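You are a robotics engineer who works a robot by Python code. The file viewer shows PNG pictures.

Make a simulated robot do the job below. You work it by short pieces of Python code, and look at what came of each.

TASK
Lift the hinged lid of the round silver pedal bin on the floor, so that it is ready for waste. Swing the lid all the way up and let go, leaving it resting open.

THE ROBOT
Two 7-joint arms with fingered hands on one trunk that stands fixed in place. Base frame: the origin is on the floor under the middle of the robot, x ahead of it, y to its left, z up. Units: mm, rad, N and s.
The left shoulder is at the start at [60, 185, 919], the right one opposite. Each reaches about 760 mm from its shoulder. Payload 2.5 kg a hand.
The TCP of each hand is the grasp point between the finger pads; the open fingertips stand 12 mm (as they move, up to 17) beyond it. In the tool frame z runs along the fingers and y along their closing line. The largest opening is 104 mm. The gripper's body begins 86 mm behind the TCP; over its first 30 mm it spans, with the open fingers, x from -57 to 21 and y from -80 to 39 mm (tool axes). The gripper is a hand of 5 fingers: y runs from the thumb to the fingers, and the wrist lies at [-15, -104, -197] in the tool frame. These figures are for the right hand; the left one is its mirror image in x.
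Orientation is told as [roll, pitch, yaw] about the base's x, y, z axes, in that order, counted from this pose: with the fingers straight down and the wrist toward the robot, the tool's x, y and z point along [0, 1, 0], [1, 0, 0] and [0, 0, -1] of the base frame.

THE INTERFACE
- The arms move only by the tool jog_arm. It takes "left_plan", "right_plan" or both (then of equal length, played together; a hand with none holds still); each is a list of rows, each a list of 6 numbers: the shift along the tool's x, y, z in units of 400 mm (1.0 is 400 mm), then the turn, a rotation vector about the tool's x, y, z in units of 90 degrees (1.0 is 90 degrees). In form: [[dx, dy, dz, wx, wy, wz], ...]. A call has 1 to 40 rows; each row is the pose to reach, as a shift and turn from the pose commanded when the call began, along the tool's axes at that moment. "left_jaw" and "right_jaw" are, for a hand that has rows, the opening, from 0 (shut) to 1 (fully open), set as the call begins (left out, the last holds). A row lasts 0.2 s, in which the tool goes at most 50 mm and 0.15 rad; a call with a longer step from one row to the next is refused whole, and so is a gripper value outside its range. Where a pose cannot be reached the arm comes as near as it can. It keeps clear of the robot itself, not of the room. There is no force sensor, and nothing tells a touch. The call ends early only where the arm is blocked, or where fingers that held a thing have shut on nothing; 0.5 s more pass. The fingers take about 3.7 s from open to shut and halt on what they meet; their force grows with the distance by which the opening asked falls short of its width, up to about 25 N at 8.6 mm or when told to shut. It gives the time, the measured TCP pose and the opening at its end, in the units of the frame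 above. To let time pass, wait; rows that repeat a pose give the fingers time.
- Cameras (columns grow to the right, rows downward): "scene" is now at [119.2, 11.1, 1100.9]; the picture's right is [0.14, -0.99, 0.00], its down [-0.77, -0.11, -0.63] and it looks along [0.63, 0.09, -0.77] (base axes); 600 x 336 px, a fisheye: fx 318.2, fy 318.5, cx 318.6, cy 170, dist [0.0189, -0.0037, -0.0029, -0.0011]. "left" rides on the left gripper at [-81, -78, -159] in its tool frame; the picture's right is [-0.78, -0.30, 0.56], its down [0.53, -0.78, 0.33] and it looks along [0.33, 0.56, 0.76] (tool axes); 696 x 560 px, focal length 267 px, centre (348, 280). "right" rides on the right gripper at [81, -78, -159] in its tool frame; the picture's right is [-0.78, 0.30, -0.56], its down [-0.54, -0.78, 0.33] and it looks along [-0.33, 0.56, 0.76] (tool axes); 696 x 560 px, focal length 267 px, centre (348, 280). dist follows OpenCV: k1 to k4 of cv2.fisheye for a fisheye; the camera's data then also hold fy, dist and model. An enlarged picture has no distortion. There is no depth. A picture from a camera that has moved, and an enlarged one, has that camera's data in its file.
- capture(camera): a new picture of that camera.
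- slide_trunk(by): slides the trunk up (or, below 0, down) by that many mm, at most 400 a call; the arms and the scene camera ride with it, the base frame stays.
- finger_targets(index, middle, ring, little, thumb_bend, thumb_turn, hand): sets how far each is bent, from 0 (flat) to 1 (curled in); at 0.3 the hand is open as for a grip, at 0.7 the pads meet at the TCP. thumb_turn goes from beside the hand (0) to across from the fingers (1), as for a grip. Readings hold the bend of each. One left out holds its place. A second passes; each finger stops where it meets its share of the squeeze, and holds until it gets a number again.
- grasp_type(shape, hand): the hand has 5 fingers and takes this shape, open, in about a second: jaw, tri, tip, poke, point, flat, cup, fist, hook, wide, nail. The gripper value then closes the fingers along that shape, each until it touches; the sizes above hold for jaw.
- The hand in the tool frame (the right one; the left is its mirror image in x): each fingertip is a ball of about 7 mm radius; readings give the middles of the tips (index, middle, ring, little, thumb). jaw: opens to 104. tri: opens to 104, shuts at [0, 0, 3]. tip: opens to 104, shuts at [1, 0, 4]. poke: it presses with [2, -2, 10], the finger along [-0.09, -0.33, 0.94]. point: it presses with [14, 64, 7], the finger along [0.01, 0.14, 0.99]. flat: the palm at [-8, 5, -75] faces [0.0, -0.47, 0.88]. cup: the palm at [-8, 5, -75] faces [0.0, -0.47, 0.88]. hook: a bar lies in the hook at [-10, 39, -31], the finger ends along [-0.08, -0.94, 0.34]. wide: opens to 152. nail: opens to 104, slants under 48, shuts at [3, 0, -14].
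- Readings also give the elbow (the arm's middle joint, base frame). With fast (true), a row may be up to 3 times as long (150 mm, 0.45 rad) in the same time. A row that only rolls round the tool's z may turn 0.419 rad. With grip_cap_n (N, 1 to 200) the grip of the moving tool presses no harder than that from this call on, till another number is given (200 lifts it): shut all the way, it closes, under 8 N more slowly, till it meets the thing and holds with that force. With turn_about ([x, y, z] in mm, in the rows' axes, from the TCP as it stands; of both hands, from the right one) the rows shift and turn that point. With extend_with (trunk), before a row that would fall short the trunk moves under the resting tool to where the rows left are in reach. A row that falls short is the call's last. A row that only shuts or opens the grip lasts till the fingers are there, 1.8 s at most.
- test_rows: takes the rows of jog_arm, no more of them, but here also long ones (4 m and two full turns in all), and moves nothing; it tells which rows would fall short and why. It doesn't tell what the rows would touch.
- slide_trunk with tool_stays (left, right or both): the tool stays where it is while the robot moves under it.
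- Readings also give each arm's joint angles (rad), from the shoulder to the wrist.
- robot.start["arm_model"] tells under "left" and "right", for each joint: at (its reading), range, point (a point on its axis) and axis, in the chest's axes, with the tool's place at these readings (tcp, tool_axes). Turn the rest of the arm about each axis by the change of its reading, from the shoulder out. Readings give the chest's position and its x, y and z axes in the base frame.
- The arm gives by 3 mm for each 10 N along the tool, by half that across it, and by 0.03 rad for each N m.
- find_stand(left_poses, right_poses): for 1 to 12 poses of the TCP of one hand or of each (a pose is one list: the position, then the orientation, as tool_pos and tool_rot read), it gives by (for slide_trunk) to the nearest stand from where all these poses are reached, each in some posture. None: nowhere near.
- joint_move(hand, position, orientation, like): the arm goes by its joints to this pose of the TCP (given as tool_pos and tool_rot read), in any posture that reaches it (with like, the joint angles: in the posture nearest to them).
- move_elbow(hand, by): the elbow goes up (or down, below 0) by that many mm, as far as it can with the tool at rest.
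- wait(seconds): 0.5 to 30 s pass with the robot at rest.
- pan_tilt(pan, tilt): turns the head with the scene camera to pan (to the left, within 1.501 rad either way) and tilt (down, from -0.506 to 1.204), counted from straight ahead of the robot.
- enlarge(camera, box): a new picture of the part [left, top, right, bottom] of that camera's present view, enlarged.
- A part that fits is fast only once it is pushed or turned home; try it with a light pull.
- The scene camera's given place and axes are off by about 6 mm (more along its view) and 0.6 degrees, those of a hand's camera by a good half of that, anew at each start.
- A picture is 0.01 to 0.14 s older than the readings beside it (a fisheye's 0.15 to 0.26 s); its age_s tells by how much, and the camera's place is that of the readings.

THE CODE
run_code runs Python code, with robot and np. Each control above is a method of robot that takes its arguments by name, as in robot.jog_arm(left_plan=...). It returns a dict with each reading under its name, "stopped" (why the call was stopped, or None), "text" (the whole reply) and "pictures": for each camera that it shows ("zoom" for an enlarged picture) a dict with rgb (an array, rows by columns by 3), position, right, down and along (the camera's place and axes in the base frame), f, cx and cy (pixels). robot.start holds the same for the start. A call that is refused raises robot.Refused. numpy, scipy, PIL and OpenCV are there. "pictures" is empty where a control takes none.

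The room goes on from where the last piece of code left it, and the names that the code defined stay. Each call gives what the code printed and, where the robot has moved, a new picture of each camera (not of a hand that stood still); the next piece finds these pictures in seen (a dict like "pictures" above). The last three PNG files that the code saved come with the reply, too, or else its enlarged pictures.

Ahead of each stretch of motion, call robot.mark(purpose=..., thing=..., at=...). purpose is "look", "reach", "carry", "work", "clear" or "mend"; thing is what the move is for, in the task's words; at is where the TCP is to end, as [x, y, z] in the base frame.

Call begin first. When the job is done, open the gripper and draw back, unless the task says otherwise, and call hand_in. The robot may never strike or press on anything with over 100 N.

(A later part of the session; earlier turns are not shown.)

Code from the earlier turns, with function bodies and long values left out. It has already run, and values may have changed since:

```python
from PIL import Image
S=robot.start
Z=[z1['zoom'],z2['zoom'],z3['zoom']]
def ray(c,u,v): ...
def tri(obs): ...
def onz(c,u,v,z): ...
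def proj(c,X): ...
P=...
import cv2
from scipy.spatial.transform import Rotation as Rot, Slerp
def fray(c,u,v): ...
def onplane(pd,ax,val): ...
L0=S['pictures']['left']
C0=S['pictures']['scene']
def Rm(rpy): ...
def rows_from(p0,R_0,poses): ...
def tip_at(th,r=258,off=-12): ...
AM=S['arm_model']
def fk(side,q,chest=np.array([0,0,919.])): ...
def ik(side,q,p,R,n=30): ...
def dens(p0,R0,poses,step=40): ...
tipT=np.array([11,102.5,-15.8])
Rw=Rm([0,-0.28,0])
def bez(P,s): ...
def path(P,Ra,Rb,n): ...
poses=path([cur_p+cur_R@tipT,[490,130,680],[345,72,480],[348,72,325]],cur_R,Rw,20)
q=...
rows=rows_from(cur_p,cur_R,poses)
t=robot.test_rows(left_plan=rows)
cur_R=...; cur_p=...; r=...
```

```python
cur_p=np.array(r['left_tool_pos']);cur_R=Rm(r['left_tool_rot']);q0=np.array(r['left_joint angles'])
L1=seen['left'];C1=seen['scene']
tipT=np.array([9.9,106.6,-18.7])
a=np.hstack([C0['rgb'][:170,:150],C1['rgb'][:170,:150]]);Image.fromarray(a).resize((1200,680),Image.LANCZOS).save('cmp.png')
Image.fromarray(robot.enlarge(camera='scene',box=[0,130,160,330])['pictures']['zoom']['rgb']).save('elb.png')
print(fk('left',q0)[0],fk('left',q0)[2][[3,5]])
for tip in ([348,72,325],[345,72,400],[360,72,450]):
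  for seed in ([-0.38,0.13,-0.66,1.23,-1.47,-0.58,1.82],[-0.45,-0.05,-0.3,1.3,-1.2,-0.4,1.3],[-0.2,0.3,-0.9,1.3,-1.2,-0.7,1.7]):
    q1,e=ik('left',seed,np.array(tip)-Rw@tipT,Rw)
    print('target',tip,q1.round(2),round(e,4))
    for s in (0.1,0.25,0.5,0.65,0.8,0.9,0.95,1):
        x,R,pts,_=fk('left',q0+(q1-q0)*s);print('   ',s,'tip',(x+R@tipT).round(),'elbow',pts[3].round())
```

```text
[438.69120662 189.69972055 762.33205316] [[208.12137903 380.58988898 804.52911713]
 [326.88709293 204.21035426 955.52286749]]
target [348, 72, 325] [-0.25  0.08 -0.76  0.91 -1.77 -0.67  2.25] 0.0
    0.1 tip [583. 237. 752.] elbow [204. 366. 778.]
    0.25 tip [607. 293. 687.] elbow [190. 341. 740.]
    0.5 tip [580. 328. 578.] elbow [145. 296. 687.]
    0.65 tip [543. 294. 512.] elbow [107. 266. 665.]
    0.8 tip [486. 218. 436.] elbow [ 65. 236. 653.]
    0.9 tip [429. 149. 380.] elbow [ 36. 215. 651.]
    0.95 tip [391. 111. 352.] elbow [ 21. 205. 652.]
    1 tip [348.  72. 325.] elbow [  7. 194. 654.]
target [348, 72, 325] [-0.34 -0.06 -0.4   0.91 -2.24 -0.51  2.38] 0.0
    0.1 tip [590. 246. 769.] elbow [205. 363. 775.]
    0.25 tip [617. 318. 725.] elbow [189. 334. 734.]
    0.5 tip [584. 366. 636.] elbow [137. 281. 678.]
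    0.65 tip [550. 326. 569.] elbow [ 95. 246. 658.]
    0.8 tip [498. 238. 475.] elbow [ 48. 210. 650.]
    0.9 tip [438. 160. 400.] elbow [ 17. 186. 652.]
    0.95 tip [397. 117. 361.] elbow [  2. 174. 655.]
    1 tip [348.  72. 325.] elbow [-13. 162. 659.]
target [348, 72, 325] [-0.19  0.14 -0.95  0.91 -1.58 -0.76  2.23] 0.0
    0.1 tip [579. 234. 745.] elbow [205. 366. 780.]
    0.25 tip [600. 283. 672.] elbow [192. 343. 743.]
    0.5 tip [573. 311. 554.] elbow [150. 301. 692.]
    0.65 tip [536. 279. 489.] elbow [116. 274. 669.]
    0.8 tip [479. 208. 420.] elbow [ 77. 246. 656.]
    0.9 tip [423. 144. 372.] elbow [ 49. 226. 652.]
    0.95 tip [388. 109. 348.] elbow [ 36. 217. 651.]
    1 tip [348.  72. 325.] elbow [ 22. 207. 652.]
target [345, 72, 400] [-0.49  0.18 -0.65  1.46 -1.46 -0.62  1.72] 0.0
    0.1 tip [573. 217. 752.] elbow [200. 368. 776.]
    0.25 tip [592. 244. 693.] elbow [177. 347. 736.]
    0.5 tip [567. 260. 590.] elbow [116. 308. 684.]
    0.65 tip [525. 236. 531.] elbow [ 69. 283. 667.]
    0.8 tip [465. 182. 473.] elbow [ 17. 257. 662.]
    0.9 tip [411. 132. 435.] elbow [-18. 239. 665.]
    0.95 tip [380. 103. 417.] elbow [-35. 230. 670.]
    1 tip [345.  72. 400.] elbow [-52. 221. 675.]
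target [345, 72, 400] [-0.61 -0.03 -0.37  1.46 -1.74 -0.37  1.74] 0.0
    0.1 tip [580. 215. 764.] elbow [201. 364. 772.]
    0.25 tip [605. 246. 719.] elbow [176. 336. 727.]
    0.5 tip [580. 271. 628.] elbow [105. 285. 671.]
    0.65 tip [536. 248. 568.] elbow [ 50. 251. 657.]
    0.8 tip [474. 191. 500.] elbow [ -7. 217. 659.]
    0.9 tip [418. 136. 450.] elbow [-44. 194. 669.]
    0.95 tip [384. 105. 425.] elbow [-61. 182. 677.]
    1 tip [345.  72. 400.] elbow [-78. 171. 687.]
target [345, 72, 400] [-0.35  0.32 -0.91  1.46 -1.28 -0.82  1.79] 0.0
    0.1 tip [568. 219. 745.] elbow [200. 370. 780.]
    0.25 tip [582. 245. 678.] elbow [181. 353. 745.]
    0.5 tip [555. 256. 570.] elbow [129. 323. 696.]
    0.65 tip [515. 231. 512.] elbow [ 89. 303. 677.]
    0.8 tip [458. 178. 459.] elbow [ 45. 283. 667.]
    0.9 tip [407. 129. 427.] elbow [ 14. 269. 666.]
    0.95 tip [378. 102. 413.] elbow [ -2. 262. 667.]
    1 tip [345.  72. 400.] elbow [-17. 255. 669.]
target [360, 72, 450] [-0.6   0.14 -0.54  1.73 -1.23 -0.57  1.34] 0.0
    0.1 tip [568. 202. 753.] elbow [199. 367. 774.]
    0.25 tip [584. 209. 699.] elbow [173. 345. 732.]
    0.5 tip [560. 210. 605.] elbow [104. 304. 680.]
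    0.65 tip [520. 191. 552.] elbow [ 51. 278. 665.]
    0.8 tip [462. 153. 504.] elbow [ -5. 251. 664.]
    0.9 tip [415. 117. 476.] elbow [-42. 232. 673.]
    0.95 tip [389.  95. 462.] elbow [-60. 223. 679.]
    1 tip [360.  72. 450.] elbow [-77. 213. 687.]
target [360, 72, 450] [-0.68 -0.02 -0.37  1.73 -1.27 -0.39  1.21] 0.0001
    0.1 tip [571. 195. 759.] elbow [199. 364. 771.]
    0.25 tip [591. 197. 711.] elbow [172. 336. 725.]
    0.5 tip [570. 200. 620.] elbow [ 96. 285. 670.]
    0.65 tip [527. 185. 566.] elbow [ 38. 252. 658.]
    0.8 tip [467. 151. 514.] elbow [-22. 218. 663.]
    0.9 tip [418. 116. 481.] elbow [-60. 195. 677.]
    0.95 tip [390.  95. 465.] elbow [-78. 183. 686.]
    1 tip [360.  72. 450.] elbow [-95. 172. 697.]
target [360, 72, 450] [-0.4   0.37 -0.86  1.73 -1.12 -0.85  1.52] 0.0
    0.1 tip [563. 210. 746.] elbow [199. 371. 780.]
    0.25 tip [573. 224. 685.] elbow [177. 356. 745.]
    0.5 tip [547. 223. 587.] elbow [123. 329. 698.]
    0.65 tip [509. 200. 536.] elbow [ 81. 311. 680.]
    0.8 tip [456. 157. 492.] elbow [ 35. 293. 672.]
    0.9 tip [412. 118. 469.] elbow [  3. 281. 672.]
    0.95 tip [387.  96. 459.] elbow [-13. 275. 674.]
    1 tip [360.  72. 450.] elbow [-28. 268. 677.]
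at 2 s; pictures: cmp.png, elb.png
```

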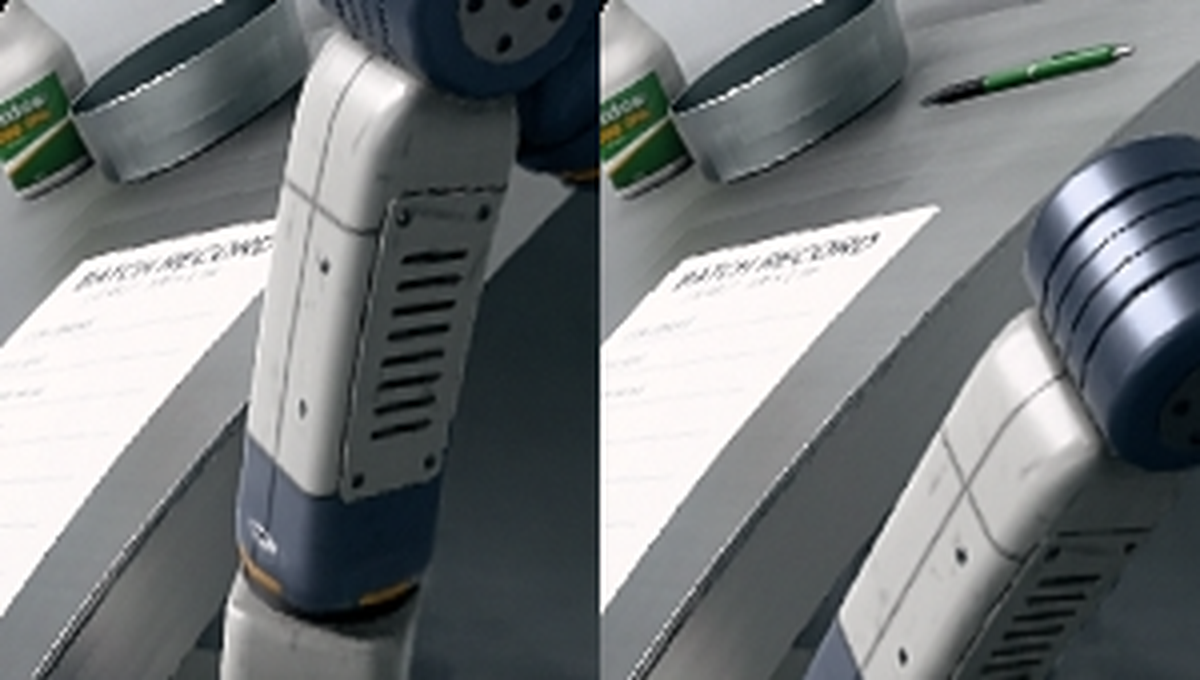

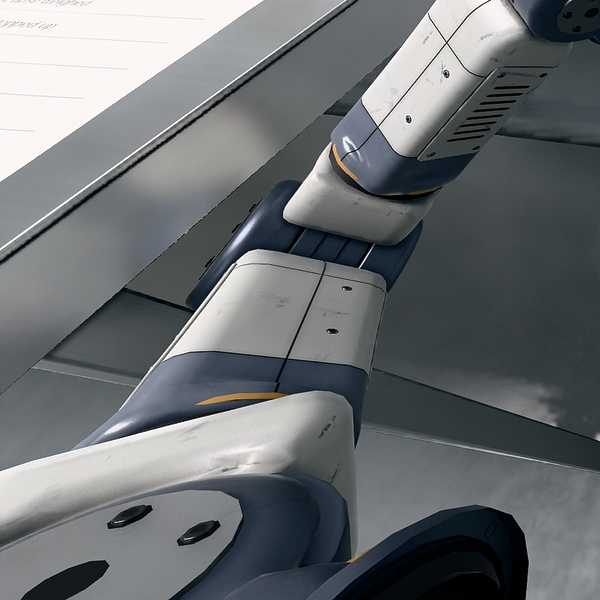

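```python
tip=np.array([352,72,430.])
q1,e=ik('left',[-0.45,0.22,-0.72,1.62,-1.25,-0.7,1.6],tip-Rw@tipT,Rw);print(q1.round(2),e)
for s in np.linspace(0,1,9):
    x,R,pts,_=fk('left',q0+(q1-q0)*s);print('   ',s,'tip',(x+R@tipT).round(),'elbow',pts[3].round())
tp=tip-Rw@tipT
robot.mark(purpose='reach',thing='lid of the pedal bin',at=[float(a) for a in tp.round()])
r=robot.joint_move(hand='left',position=[float(a) for a in tp],orientation=[0,-0.28,0],like=[float(a) for a in q1]);print(r['text'])
cur_p,cur_R=tp,Rw
```

```text
[-0.48  0.26 -0.72  1.63 -1.26 -0.71  1.56] 1.1397671011686693e-05
    0.0 tip [545. 200. 785.] elbow [208. 381. 805.]
    0.125 tip [571. 214. 739.] elbow [196. 366. 771.]
    0.25 tip [582. 229. 689.] elbow [176. 351. 739.]
    0.375 tip [576. 237. 637.] elbow [149. 334. 711.]
    0.5 tip [556. 234. 588.] elbow [115. 317. 689.]
    0.625 tip [524. 217. 542.] elbow [ 77. 300. 674.]
    0.75 tip [480. 184. 500.] elbow [ 36. 281. 667.]
    0.875 tip [423. 135. 462.] elbow [ -7. 262. 668.]
    1.0 tip [352.  72. 430.] elbow [-50. 243. 678.]
t: 5.7
left_tool_pos: [254.5, 61.0, 382.7]
left_tool_rot: [0.001, -0.282, -0.001]
left_grip_width: 0.2
left_shape: flat
left_bend: [0.01, 0.0, 0.0, 0.0, 0.7, 0.0]
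left_fingertips: [[-10.6, 93.6, -20.6], [9.9, 106.6, -18.7], [33.3, 97.1, -22.7], [55.7, 74.5, -34.0], [-40.3, 56.9, -47.5]]
left_joint angles: [-0.496, 0.25, -0.705, 1.627, -1.276, -0.695, 1.557]
left_elbow: [-53.7, 236.9, 679.6]
right_tool_pos: [527.6, -108.4, 813.9]
right_tool_rot: [-0.001, 0.001, 0.0]
right_grip_width: 103.6
right_shape: jaw
right_bend: [0.3, 0.3, 0.3, 0.3, 0.3, 0.97]
right_fingertips: [[6.0, 58.4, 3.2], [-10.5, 58.7, 4.4], [-28.4, 58.3, -0.3], [-42.2, 56.9, -19.1], [0.0, -59.5, 2.2]]
right_joint angles: [1.473, 0.597, -1.101, 1.696, -2.161, 1.635, -2.208]
right_elbow: [290.9, -325.7, 905.1]
trunk travel left (down, up): [-314.0, 626.0]
chest position: [-0.3, 0.4, 918.6]
chest axes: [[1.0, 0.0, 0.0], [0.0, 1.0, 0.0], [0.0, 0.0, 1.0]]
head pan, tilt: [0.14, 0.887]
at 6 s; pictures: scene, left
```

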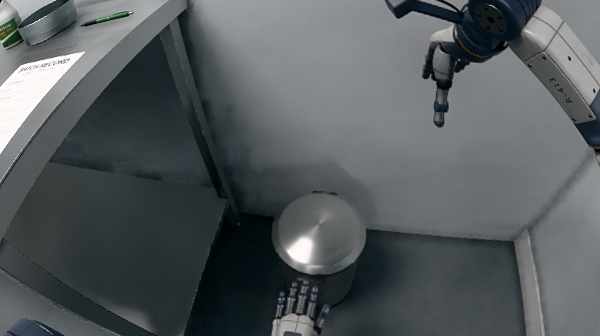

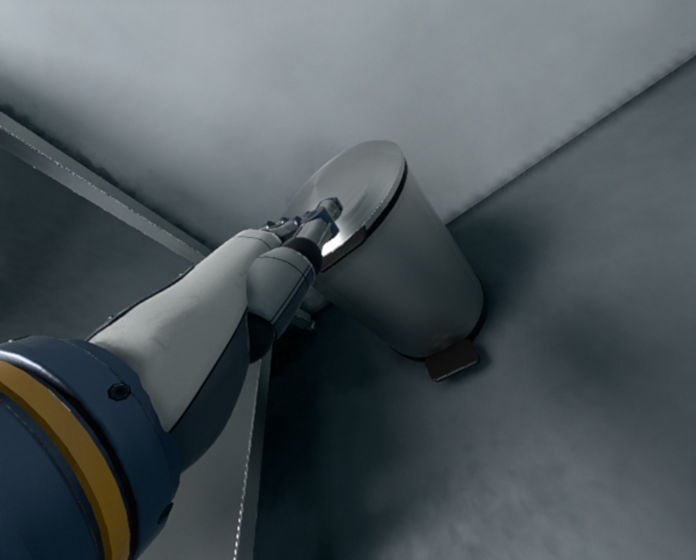

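```python
z4=robot.enlarge(camera='left',box=[270,130,430,290])['pictures']['zoom']
z5=robot.enlarge(camera='left',box=[295,200,405,290])['pictures']['zoom']
for z in (z4,z5):
    print({k:proj(z,tri(list(zip(Z,v))[1:])[0]).round() for k,v in P.items()})
```

```text
{'apex': array([243., 206.]), 'hingeL': array([234., 211.]), 'hingeR': array([328., 126.]), 'tabFL': array([276., 525.]), 'tabFR': array([426., 407.]), 'tabBL': array([247., 477.]), 'tabBR': array([421., 354.])}
{'apex': array([161., -69.]), 'hingeL': array([145., -61.]), 'hingeR': array([ 313., -211.]), 'tabFL': array([220., 498.]), 'tabFR': array([487., 288.]), 'tabBL': array([169., 412.]), 'tabBR': array([478., 193.])}
at 6 s; pictures: 025_zoom.png, 026_zoom.png
```

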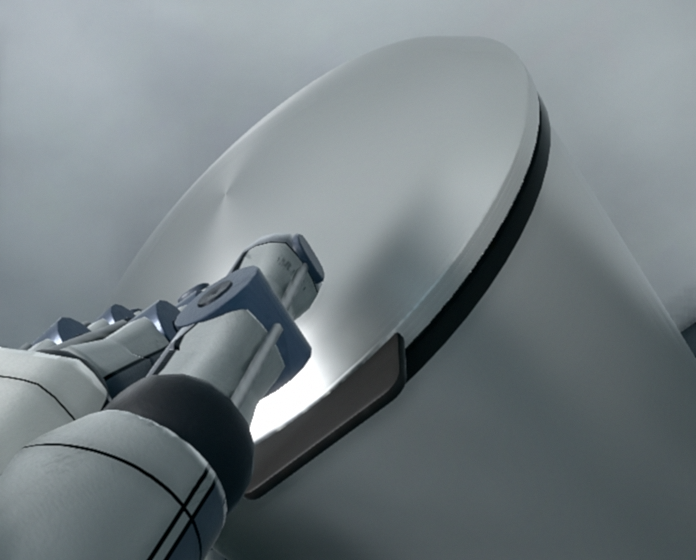

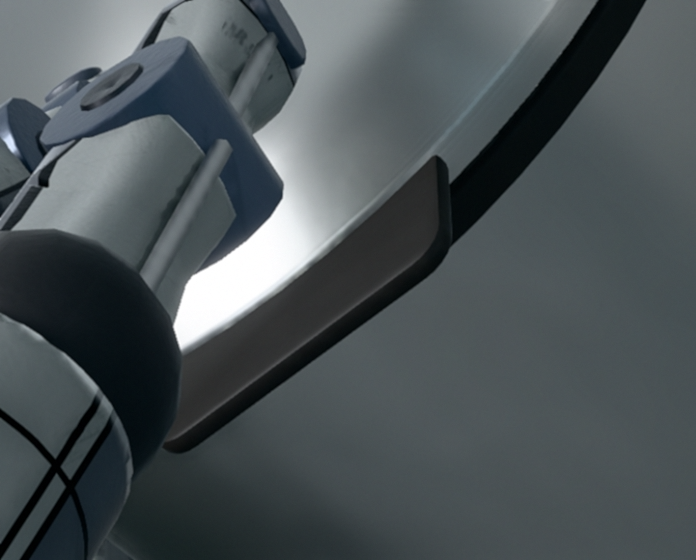

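```python
obs={'apex':(z4,(228,192)),'tabBR':(z5,(437,156)),'tabFR':(z5,(433,252)),'tabFL':(z5,(170,442))}
P2=dict(P);P2['tabFR']=[(313,394),(221,490),(544,427)];P2['tabFL']=[(219,381),(85,448),(423,470)]
for k,o in obs.items():
    print(k,'L+L',tri([o,(Z[2],P2[k][2])]),'L+L+R',tri([o,(Z[2],P2[k][2]),(Z[1],P2[k][1])]),'all',tri([o]+list(zip(Z,P2[k]))))
def circ(pts):
    pts=np.array(pts)[:,:2];A=np.c_[2*pts,np.ones(len(pts))];s=np.linalg.lstsq(A,(pts**2).sum(1),rcond=None)[0];return s[:2].round(1),np.sqrt(s[2]+s[0]**2+s[1]**2).round(1)
for z in (345,350,355):
    print(z,circ([onz(Z[2],u,v,z) for u,v in [(108,240),(320,66),(574,265),(360,436),(522,382),(235,408)]]),
     circ([onz(Z[1],u,v,z) for u,v in [(57,280),(345,54),(573,220),(275,449),(111,400)]]),
     circ([onz(Z[0],u,v,z) for u,v in [(128,205),(300,61),(465,215),(295,362),(215,346)]]))
    print('  hinge',[onz(Z[i],*P[k][i],z) for k in('hingeL','hingeR') for i in range(3)])
# check of the cameras against own fingertips
zs=robot.enlarge(camera='scene',box=[265,255,345,335])['pictures']['zoom']
pm=np.array(r['left_tool_pos']);Rmm=Rm(r['left_tool_rot'])
for name,c in (('a.png',zs),('b.png',z4)):
    im=c['rgb'].copy()
    for f in r['left_fingertips']:
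        X=pm+Rmm@np.array(f);u=proj(c,X);cv2.circle(im,(int(u[0]),int(u[1])),int(7*c['f']/((X-c['position'])@c['along'])),(255,0,0),1)
    Image.fromarray(im).save(name)
```

```text
apex L+L (array([526.5,  74.8, 390.6]), [0.5, 0.5]) L+L+R (array([525.1,  73.8, 390.7]), [0.5, 2.0, 2.3]) all (array([523.4,  71.6, 389.3]), [3.2, 7.8, 0.7, 4.8])
tabBR L+L (array([406.9,  36.7, 356.1]), [0.5, 0.5]) L+L+R (array([406. ,  35.5, 356.3]), [0.7, 1.8, 2.3]) all (array([403.5,  33.3, 354.4]), [4.1, 9.0, 1.5, 4.9])
tabFR L+L (array([383.4,  43.5, 354.6]), [0.1, 0.1]) L+L+R (array([382.8,  42.3, 354.7]), [1.0, 1.4, 2.3]) all (array([380.5,  40.2, 353. ]), [4.1, 8.3, 1.5, 4.2])
tabFL L+L (array([384.1, 106.7, 354.8]), [0.1, 0.1]) L+L+R (array([383. , 105.4, 355.2]), [0.7, 1.8, 2.3]) all (array([380.5, 103.5, 353.6]), [3.6, 8.2, 1.2, 4.8])
345 (array([528.4,  74.7]), np.float64(127.2)) (array([524.8,  73.4]), np.float64(126.4)) (array([521.7,  66.2]), np.float64(127.0))
  hinge [array([647.9,  99.9, 345. ]), array([648.2, 107.6, 345. ]), array([652.3, 109.8, 345. ]), array([648.4,  30.5, 345. ]), array([648.6,  38.6, 345. ]), array([653.1,  40.5, 345. ])]
350 (array([527.4,  75.3]), np.float64(126.2)) (array([524.2,  72.7]), np.float64(125.4)) (array([519. ,  65.9]), np.float64(126.2))
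  hinge [array([644.4,  99.3, 350. ]), array([646.6, 106.5, 350. ]), array([650.3, 110.1, 350. ]), array([644.9,  30.4, 350. ]), array([647. ,  38.1, 350. ]), array([651.1,  41.4, 350. ])]
355 (array([526.4,  75.9]), np.float64(125.2)) (array([523.6,  71.9]), np.float64(124.4)) (array([516.3,  65.5]), np.float64(125.3))
  hinge [array([640.9,  98.8, 355. ]), array([645. , 105.5, 355. ]), array([648.4, 110.4, 355. ]), array([641.4,  30.3, 355. ]), array([645.4,  37.5, 355. ]), array([649.2,  42.3, 355. ])]
at 6 s; pictures: a.png, b.png
```

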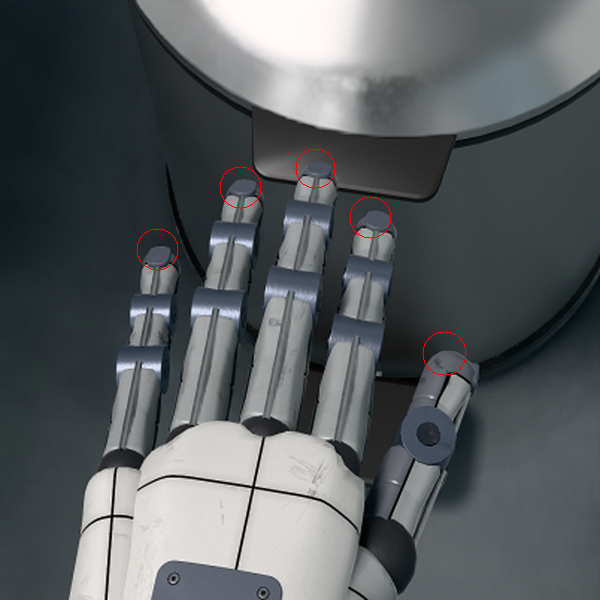

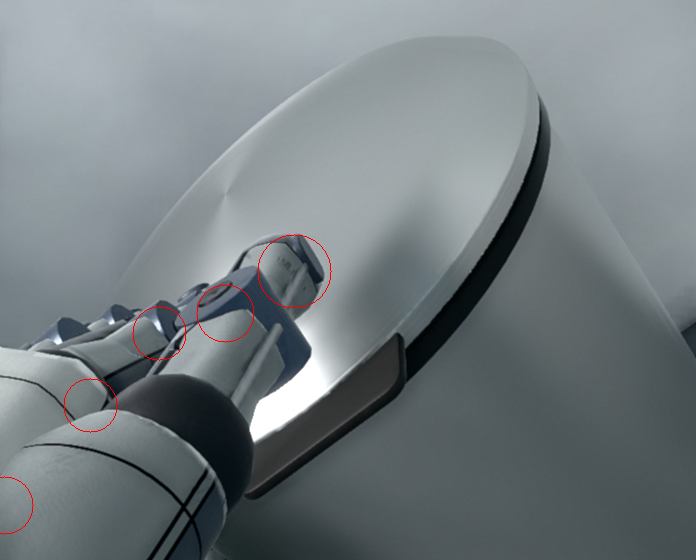

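```python
poses=path([cur_p+cur_R@tipT,[350,72,350],[345,72,326],[391,72,333]],cur_R,Rw,9)
print([(p+R@tipT).round() for p,R in poses])
rows=rows_from(cur_p,cur_R,poses)
t=robot.test_rows(left_plan=rows);print(t['text'])
if 'every row is in reach' in t['text']:
    robot.mark(purpose='reach',thing='lid of the pedal bin',at=[float(a) for a in poses[-1][0].round()])
    r=robot.jog_arm(left_plan=rows);print(r['text']);cur_p,cur_R=poses[-1];print(cur_p)
    print('tip',np.array(r['left_tool_pos'])+Rm(r['left_tool_rot'])@np.array(r['left_fingertips'][1]))
    robot.enlarge(camera='scene',box=[265,245,355,335]);robot.enlarge(camera='left',box=[230,130,400,280])
```

```text
[array([352.,  72., 425.]), array([352.,  72., 414.]), array([351.,  72., 398.]), array([351.,  72., 377.]), array([352.,  72., 356.]), array([360.,  72., 337.]), array([375.,  72., 332.]), array([386.,  72., 332.]), array([391.,  72., 333.])]
every row is in reach
left fingertips at the last pose, as now bent (base frame): [[378.0, 51.0, 332.0], [390.0, 72.0, 333.0], [381.0, 95.0, 334.0], [355.0, 117.0, 339.0], [336.0, 22.0, 346.0]]
t: 7.7
left_tool_pos: [295.0, 62.5, 286.0]
left_tool_rot: [0.001, -0.282, -0.001]
left_grip_width: 0.2
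left_shape: flat
left_bend: [0.01, 0.0, 0.0, 0.01, 0.7, 0.0]
left_fingertips: [[-11.0, 94.3, -21.8], [9.9, 106.6, -18.7], [33.3, 97.1, -22.7], [55.7, 74.5, -34.0], [-40.3, 56.9, -47.5]]
left_joint angles: [-0.154, 0.106, -0.794, 0.93, -1.595, -0.637, 2.124]
left_elbow: [33.9, 198.0, 648.1]
right_tool_pos: [527.7, -108.4, 813.9]
right_tool_rot: [-0.001, 0.001, 0.0]
right_grip_width: 103.6
right_shape: jaw
right_bend: [0.3, 0.3, 0.3, 0.3, 0.3, 0.97]
right_fingertips: [[6.0, 58.4, 3.2], [-10.5, 58.7, 4.4], [-28.4, 58.3, -0.3], [-42.2, 56.9, -19.1], [0.0, -59.5, 2.2]]
right_joint angles: [1.473, 0.597, -1.101, 1.696, -2.161, 1.635, -2.208]
right_elbow: [290.9, -325.7, 905.1]
left joints allow a turn about the tool's z of: [1.92, -0.349]
trunk travel left (down, up): [-314.0, 626.0]
chest position: [-0.3, 0.4, 918.6]
chest axes: [[1.0, 0.0, 0.0], [0.0, 1.0, 0.0], [0.0, 0.0, 1.0]]
head pan, tilt: [0.14, 0.887]
[293.7193409   62.1        285.56875117]
tip [392.19268246  72.28410728 333.63521514]
at 8 s; pictures: scene, left, 030_zoom.png, 031_zoom.png
```

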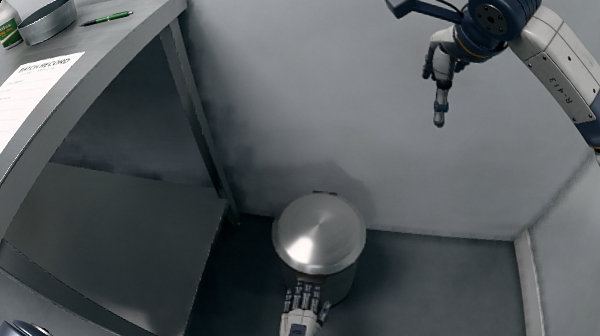

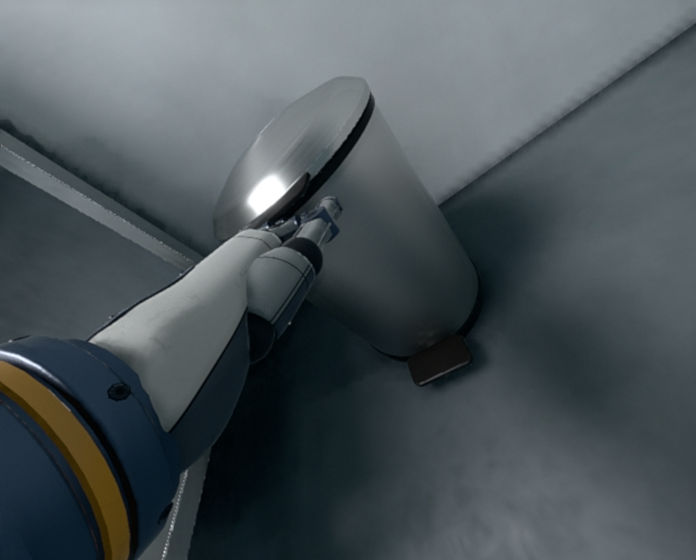

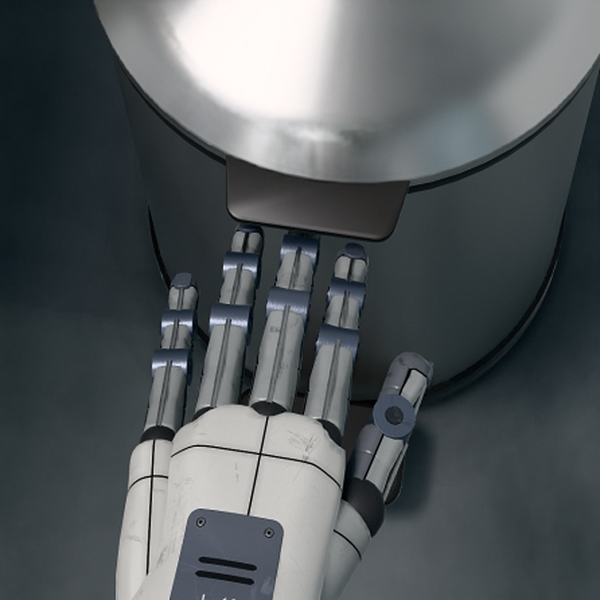

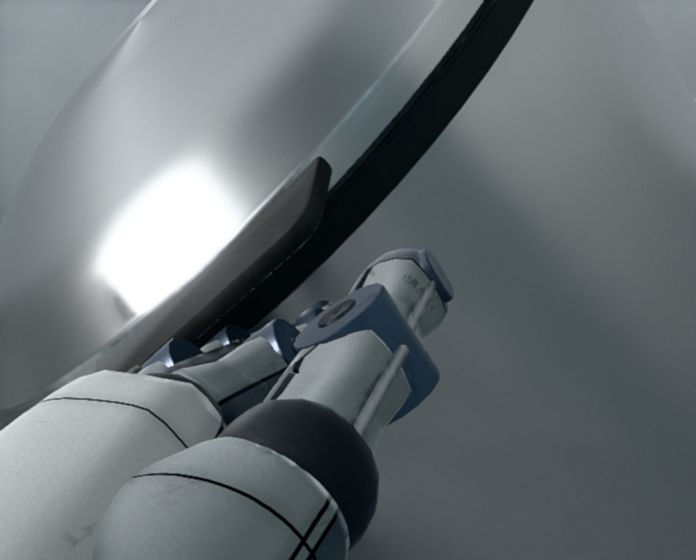

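```python
H=np.array([646,72.5,350.])
tips=[np.array([389.5,72,339.]),np.array([389.5,72,347.])]
for th in (3,6,10,14,18.5,23,27.5,32,36.5,41,45.5,50,54,57.5,60):
    tips.append(tip_at(th,r=np.interp(th,[0,6,25],[256,254,250]),off=-7))
poses=[(t-Rw@tipT,Rw) for t in tips]
rows=rows_from(cur_p,cur_R,poses)
t=robot.test_rows(left_plan=rows);print(t['text'])
if 'every row is in reach' in t['text']:
    robot.mark(purpose='work',thing='lid of the pedal bin',at=[float(a) for a in poses[-1][0].round()])
    r=robot.jog_arm(left_plan=rows);print(r['text']);cur_p,cur_R=poses[-1];print(cur_p)
    print('tip',np.array(r['left_tool_pos'])+Rm(r['left_tool_rot'])@np.array(r['left_fingertips'][1]))
    z6=robot.enlarge(camera='scene',box=[240,120,410,290])['pictures']['zoom'];z7=robot.enlarge(camera='left',box=[230,150,470,390])['pictures']['zoom']
```

```text
every row is in reach
left fingertips at the last pose, as now bent (base frame): [[502.0, 52.0, 563.0], [514.0, 73.0, 563.0], [505.0, 96.0, 564.0], [479.0, 118.0, 569.0], [460.0, 23.0, 577.0]]
t: 11.5
left_tool_pos: [418.7, 63.0, 515.5]
left_tool_rot: [0.002, -0.279, 0.002]
left_grip_width: 0.2
left_shape: flat
left_bend: [0.01, 0.0, 0.0, 0.01, 0.7, 0.0]
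left_fingertips: [[-10.9, 93.6, -20.7], [11.3, 107.3, -19.3], [33.3, 97.1, -22.7], [53.6, 73.9, -34.2], [-40.3, 56.9, -47.5]]
left_joint angles: [-0.058, 0.251, -0.637, 1.936, -0.464, -1.037, 0.817]
left_elbow: [58.4, 242.0, 653.3]
right_tool_pos: [527.6, -108.5, 813.9]
right_tool_rot: [-0.001, 0.001, 0.0]
right_grip_width: 103.6
right_shape: jaw
right_bend: [0.3, 0.3, 0.3, 0.3, 0.3, 0.97]
right_fingertips: [[6.0, 58.4, 3.2], [-10.5, 58.7, 4.4], [-28.4, 58.3, -0.3], [-42.2, 56.9, -19.1], [0.0, -59.5, 2.2]]
right_joint angles: [1.475, 0.597, -1.101, 1.696, -2.161, 1.637, -2.208]
right_elbow: [295.6, -321.1, 906.6]
left joints allow a turn about the tool's z of: [4.887, -0.349]
trunk travel left (down, up): [-314.0, 626.0]
chest position: [-0.3, 0.4, 918.1]
chest axes: [[1.0, 0.0, 0.0], [0.0, 1.0, 0.0], [0.0, 0.0, 1.0]]
head pan, tilt: [0.14, 0.887]
[417.65716308  62.6        515.57510211]
tip [516.50680526  74.45701382 563.62520835]
at 11 s; pictures: scene, left, 035_zoom.png, 036_zoom.png
```

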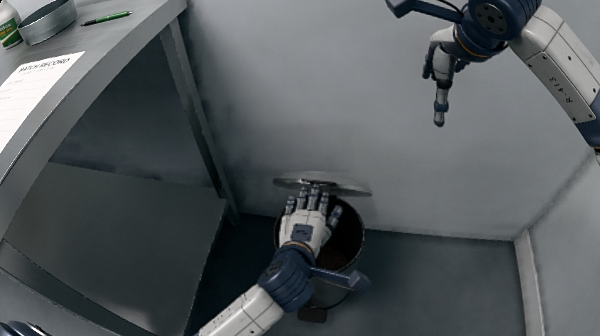

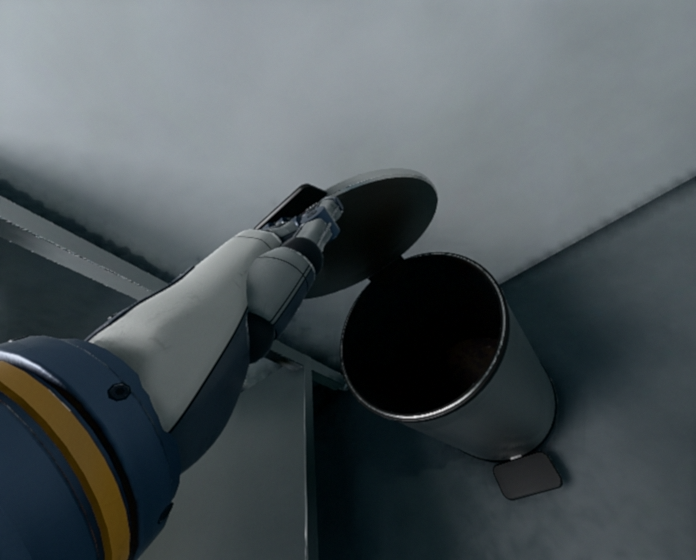

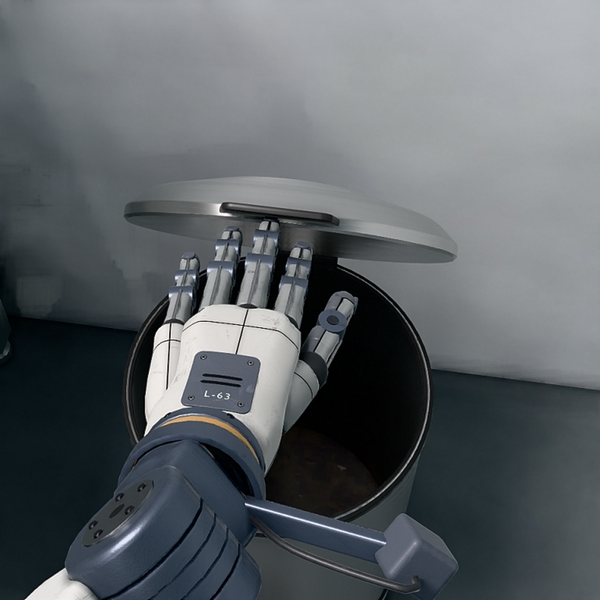

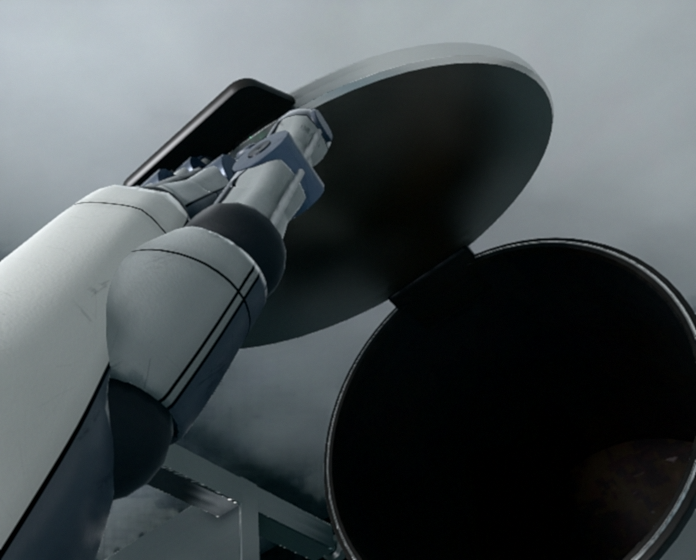

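```python
a=onplane(ray(z7,243,81),1,43);print('tab corner',a,'r',np.hypot(a[0]-H[0],a[2]-H[2]),'angle',np.degrees(np.arctan2(a[2]-H[2],H[0]-a[0])))
print('hinge',onplane(ray(z7,470,250),1,39),onplane(ray(z7,392,303),1,110))
rr=np.hypot(a[0]-H[0],a[2]-H[2])
tips=[tip_at(th,r=250,off=-7) for th in (62,65.5,69.5,73.5,77,80,83,85.5,88,90,91.5,92.5)]
poses=[(t-Rw@tipT,Rw) for t in tips]
rows=rows_from(cur_p,cur_R,poses)
t=robot.test_rows(left_plan=rows);print(t['text'])
if 'every row is in reach' in t['text'] and 257<rr<275:
    robot.mark(purpose='work',thing='lid of the pedal bin',at=[float(a) for a in poses[-1][0].round()])
    r=robot.jog_arm(left_plan=rows);print(r['text']);cur_p,cur_R=poses[-1];print(cur_p)
    print('tip',np.array(r['left_tool_pos'])+Rm(r['left_tool_rot'])@np.array(r['left_fingertips'][1]))
    z8=robot.enlarge(camera='scene',box=[250,90,410,250])['pictures']['zoom'];z9=robot.enlarge(camera='left',box=[230,150,510,430])['pictures']['zoom']
```

```text
tab corner [520.7  43.  582.5] r 264.1142555789066 angle 61.67867440942904
hinge [626.2  39.  367.9] [637.8 110.  357.2]
every row is in reach
left fingertips at the last pose, as now bent (base frame): [[636.0, 52.0, 599.0], [650.0, 74.0, 601.0], [640.0, 96.0, 602.0], [614.0, 117.0, 606.0], [595.0, 23.0, 614.0]]
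t: 14.3
left_tool_pos: [552.2, 63.9, 552.5]
left_tool_rot: [-0.002, -0.282, 0.002]
left_grip_width: 0.2
left_shape: flat
left_bend: [0.01, 0.0, 0.0, 0.01, 0.7, 0.0]
left_fingertips: [[-10.9, 93.6, -20.7], [11.0, 106.0, -19.3], [33.3, 97.1, -22.7], [53.6, 73.9, -34.2], [-40.3, 56.9, -47.5]]
left_joint angles: [0.447, 0.223, -0.689, 1.534, -0.166, -1.033, 0.796]
left_elbow: [189.7, 231.6, 684.1]
right_tool_pos: [527.7, -108.5, 813.9]
right_tool_rot: [-0.001, 0.001, 0.0]
right_grip_width: 103.6
right_shape: jaw
right_bend: [0.3, 0.3, 0.3, 0.3, 0.3, 0.97]
right_fingertips: [[6.0, 58.4, 3.2], [-10.5, 58.7, 4.4], [-28.4, 58.3, -0.3], [-42.2, 56.9, -19.1], [0.0, -59.5, 2.2]]
right_joint angles: [1.475, 0.597, -1.101, 1.696, -2.161, 1.635, -2.208]
right_elbow: [293.9, -323.1, 906.5]
left joints allow a turn about the tool's z of: [2.094, -0.698]
trunk travel left (down, up): [-314.0, 626.0]
chest position: [-0.3, 0.4, 918.4]
chest axes: [[1.0, 0.0, 0.0], [0.0, 1.0, 0.0], [0.0, 0.0, 1.0]]
head pan, tilt: [0.14, 0.887]
[552.63085019  62.6        552.63614227]
tip [648.62619809  75.1314527  600.51388124]
at 14 s; pictures: scene, left, 040_zoom.png, 041_zoom.png
```

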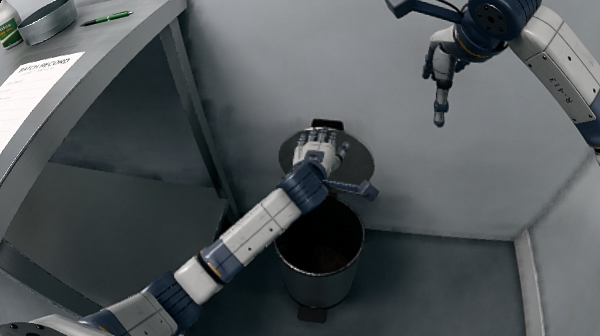

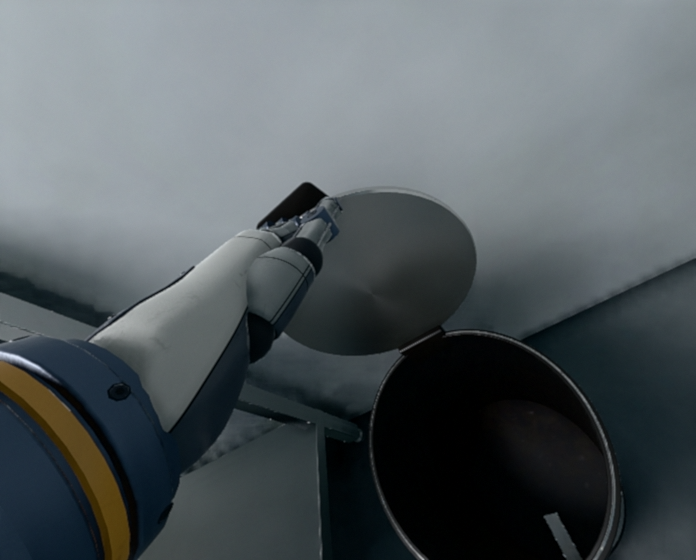

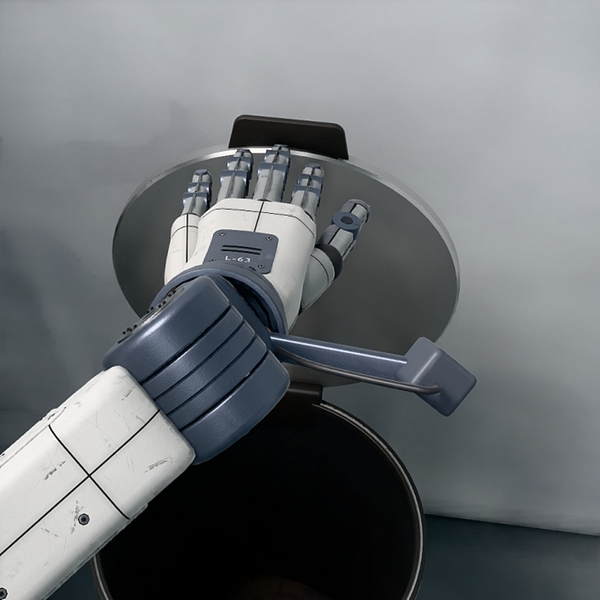

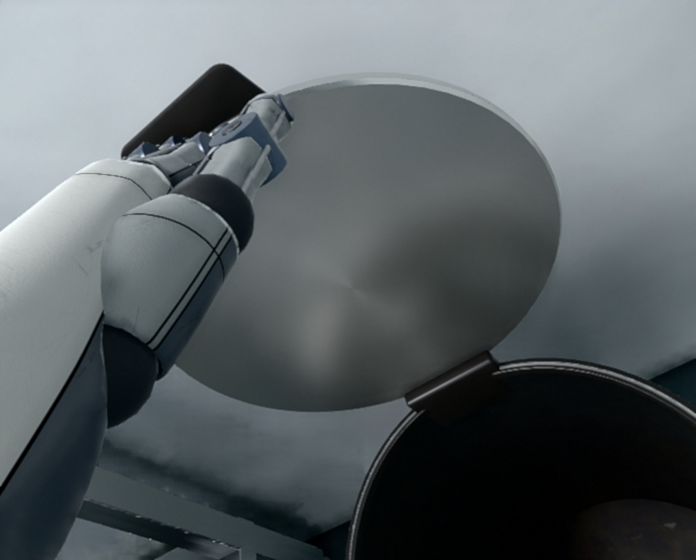

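```python
print('tabR',tri([(z8,(341,124)),(z9,(221,65))]),onplane(ray(z9,221,65),1,43),onplane(ray(z9,123,153),1,106))
print('hinge',onplane(ray(z9,493,360),1,39),onplane(ray(z9,410,404),1,110))
za=robot.enlarge(camera='left',box=[230,150,510,430])['pictures']['zoom']
zr=robot.enlarge(camera='right',box=[0,100,340,440])['pictures']['zoom']
print(np.abs(za['rgb'].astype(float)-z9['rgb']).mean())
for th in (90,95,100,105,110): print(th,proj(zr,tip_at(th,r=264,off=0)+[0,-30,0]).round(),proj(za,tip_at(th,r=264,off=0)+[0,-30,0]).round())
```

```text
tabR (array([649.6,  36.2, 622.5]), [4.2, 4.2]) [660.1  43.  617.8] [661.4 106.  617.6]
hinge [631.5  39.  372.9] [643.4 110.  354. ]
2.8693383962780517
90 [335. 212.] [229.  84.]
95 [351. 195.] [229.  65.]
100 [365. 180.] [232.  51.]
105 [378. 167.] [238.  42.]
110 [389. 157.] [245.  38.]
at 14 s; pictures: 043_zoom.png, 044_zoom.png
```

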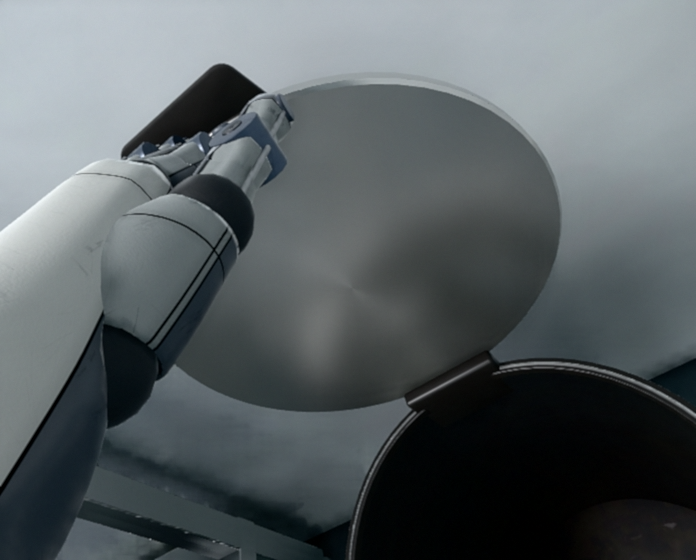

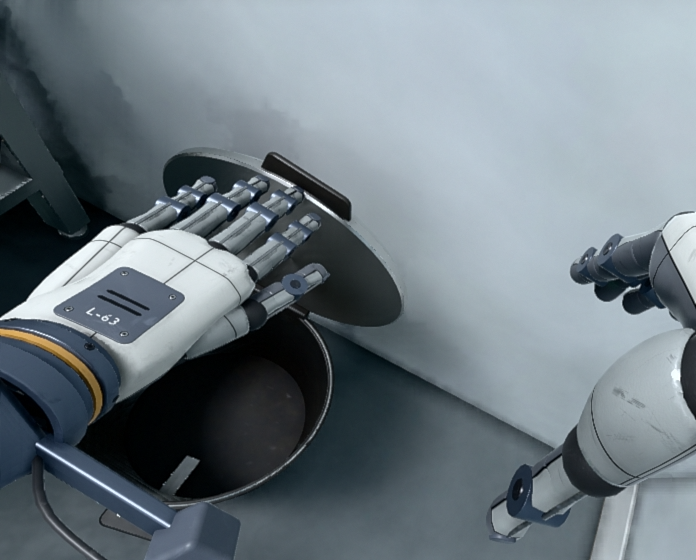

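```python
def push(ths,rad=249):
    global r,cur_p,cur_R
    poses=[(tip_at(th,r=rad,off=-7)-Rw@tipT,Rw) for th in ths]
    rows=rows_from(cur_p,cur_R,poses)
    t=robot.test_rows(left_plan=rows)
    assert 'every row is in reach' in t['text'],t['text']
    robot.mark(purpose='work',thing='lid of the pedal bin',at=[float(a) for a in poses[-1][0].round()])
    r=robot.jog_arm(left_plan=rows);cur_p,cur_R=poses[-1]
    print(r['stopped'],cur_p.round(1),r['left_tool_pos'],r['left_tool_rot'],r['left_bend'],r['left_elbow'])
    print('tip',np.array(r['left_tool_pos'])+Rm(r['left_tool_rot'])@np.array(r['left_fingertips'][1]))
push((93.5,95,96.5,97.5))
zr2=robot.enlarge(camera='right',box=[0,100,340,440])['pictures']['zoom']
zr2b=robot.enlarge(camera='right',box=[120,170,220,260])['pictures']['zoom']
```

```text
None [574.3  62.6 550.4] [572.9, 62.7, 551.1] [0.0, -0.289, 0.002] [0.01, 0.01, 0.0, 0.01, 0.7, 0.0] [199.3, 225.0, 691.8]
tip [668.74764818  72.99171575 597.44370428]
at 16 s; pictures: scene, left, 047_zoom.png, 048_zoom.png
```

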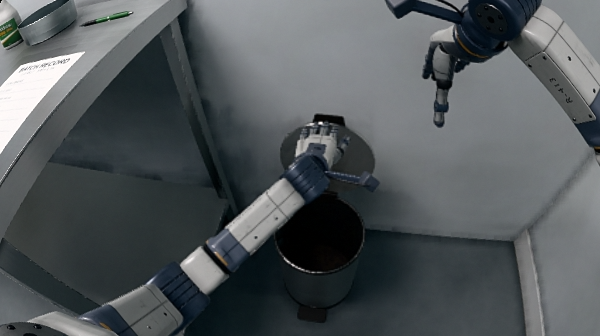

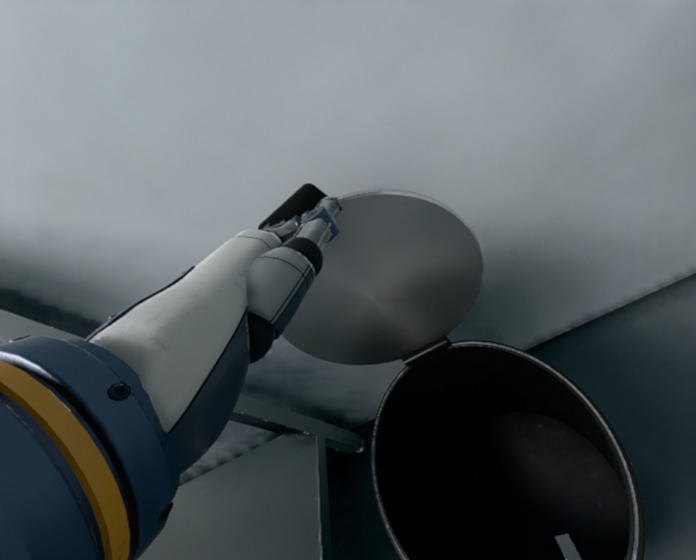

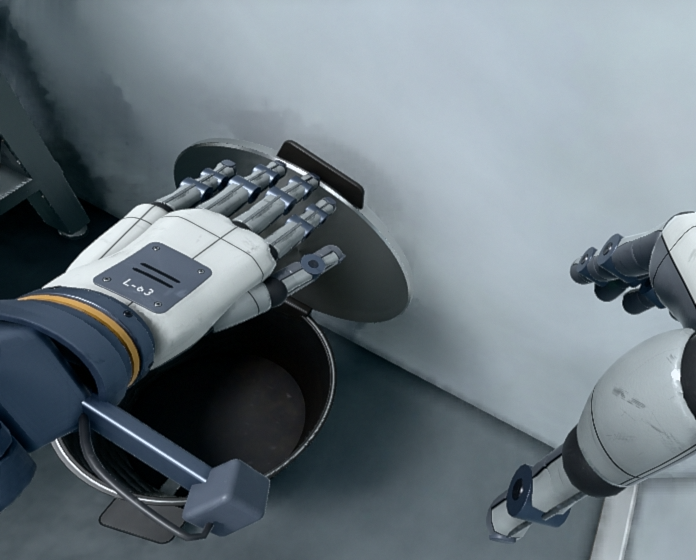

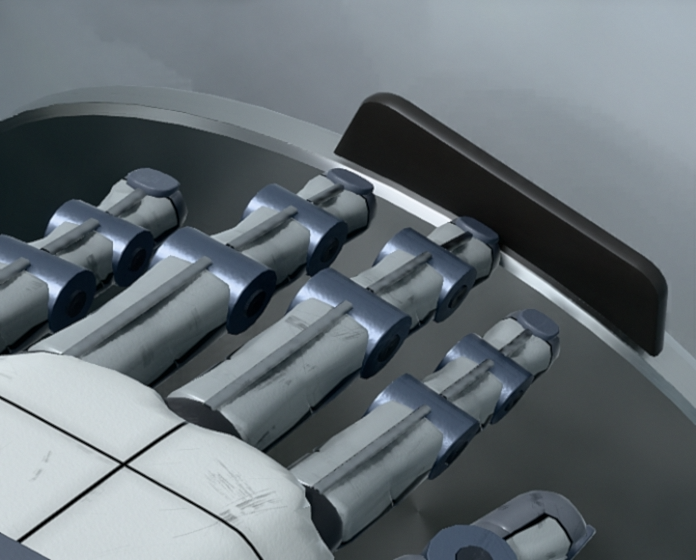

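```python
def g(c): return cv2.cvtColor(c['rgb'],cv2.COLOR_RGB2GRAY).astype(float)
def over(a,b,box,name,k=3):
    A,Bb=[(255*(g(c)[box[1]:box[3],box[0]:box[2]]/255)**0.6).astype(np.uint8) for c in (a,b)]
    Image.fromarray(np.dstack([A,Bb,Bb])).resize((A.shape[1]*k,A.shape[0]*k),Image.BICUBIC).save(name)
over(zr,zr2,(40,200,440,560),'ov.png')
z8b=robot.enlarge(camera='scene',box=[250,175,390,330])['pictures']['zoom']
over(Z[0],z8b,(0,0,600,600),'ov2.png',2)
print(zr['position'],zr2['position'],zr['along'],zr2['along'],z8b['position'])
```

```text
[450.5 -25.3 973.2] [450.3 -25.3 973.3] [ 0.555  -0.3346 -0.7616] [ 0.5552 -0.3346 -0.7615] [ 118.9   11.1 1100.7]
at 16 s; pictures: ov.png, ov2.png
```

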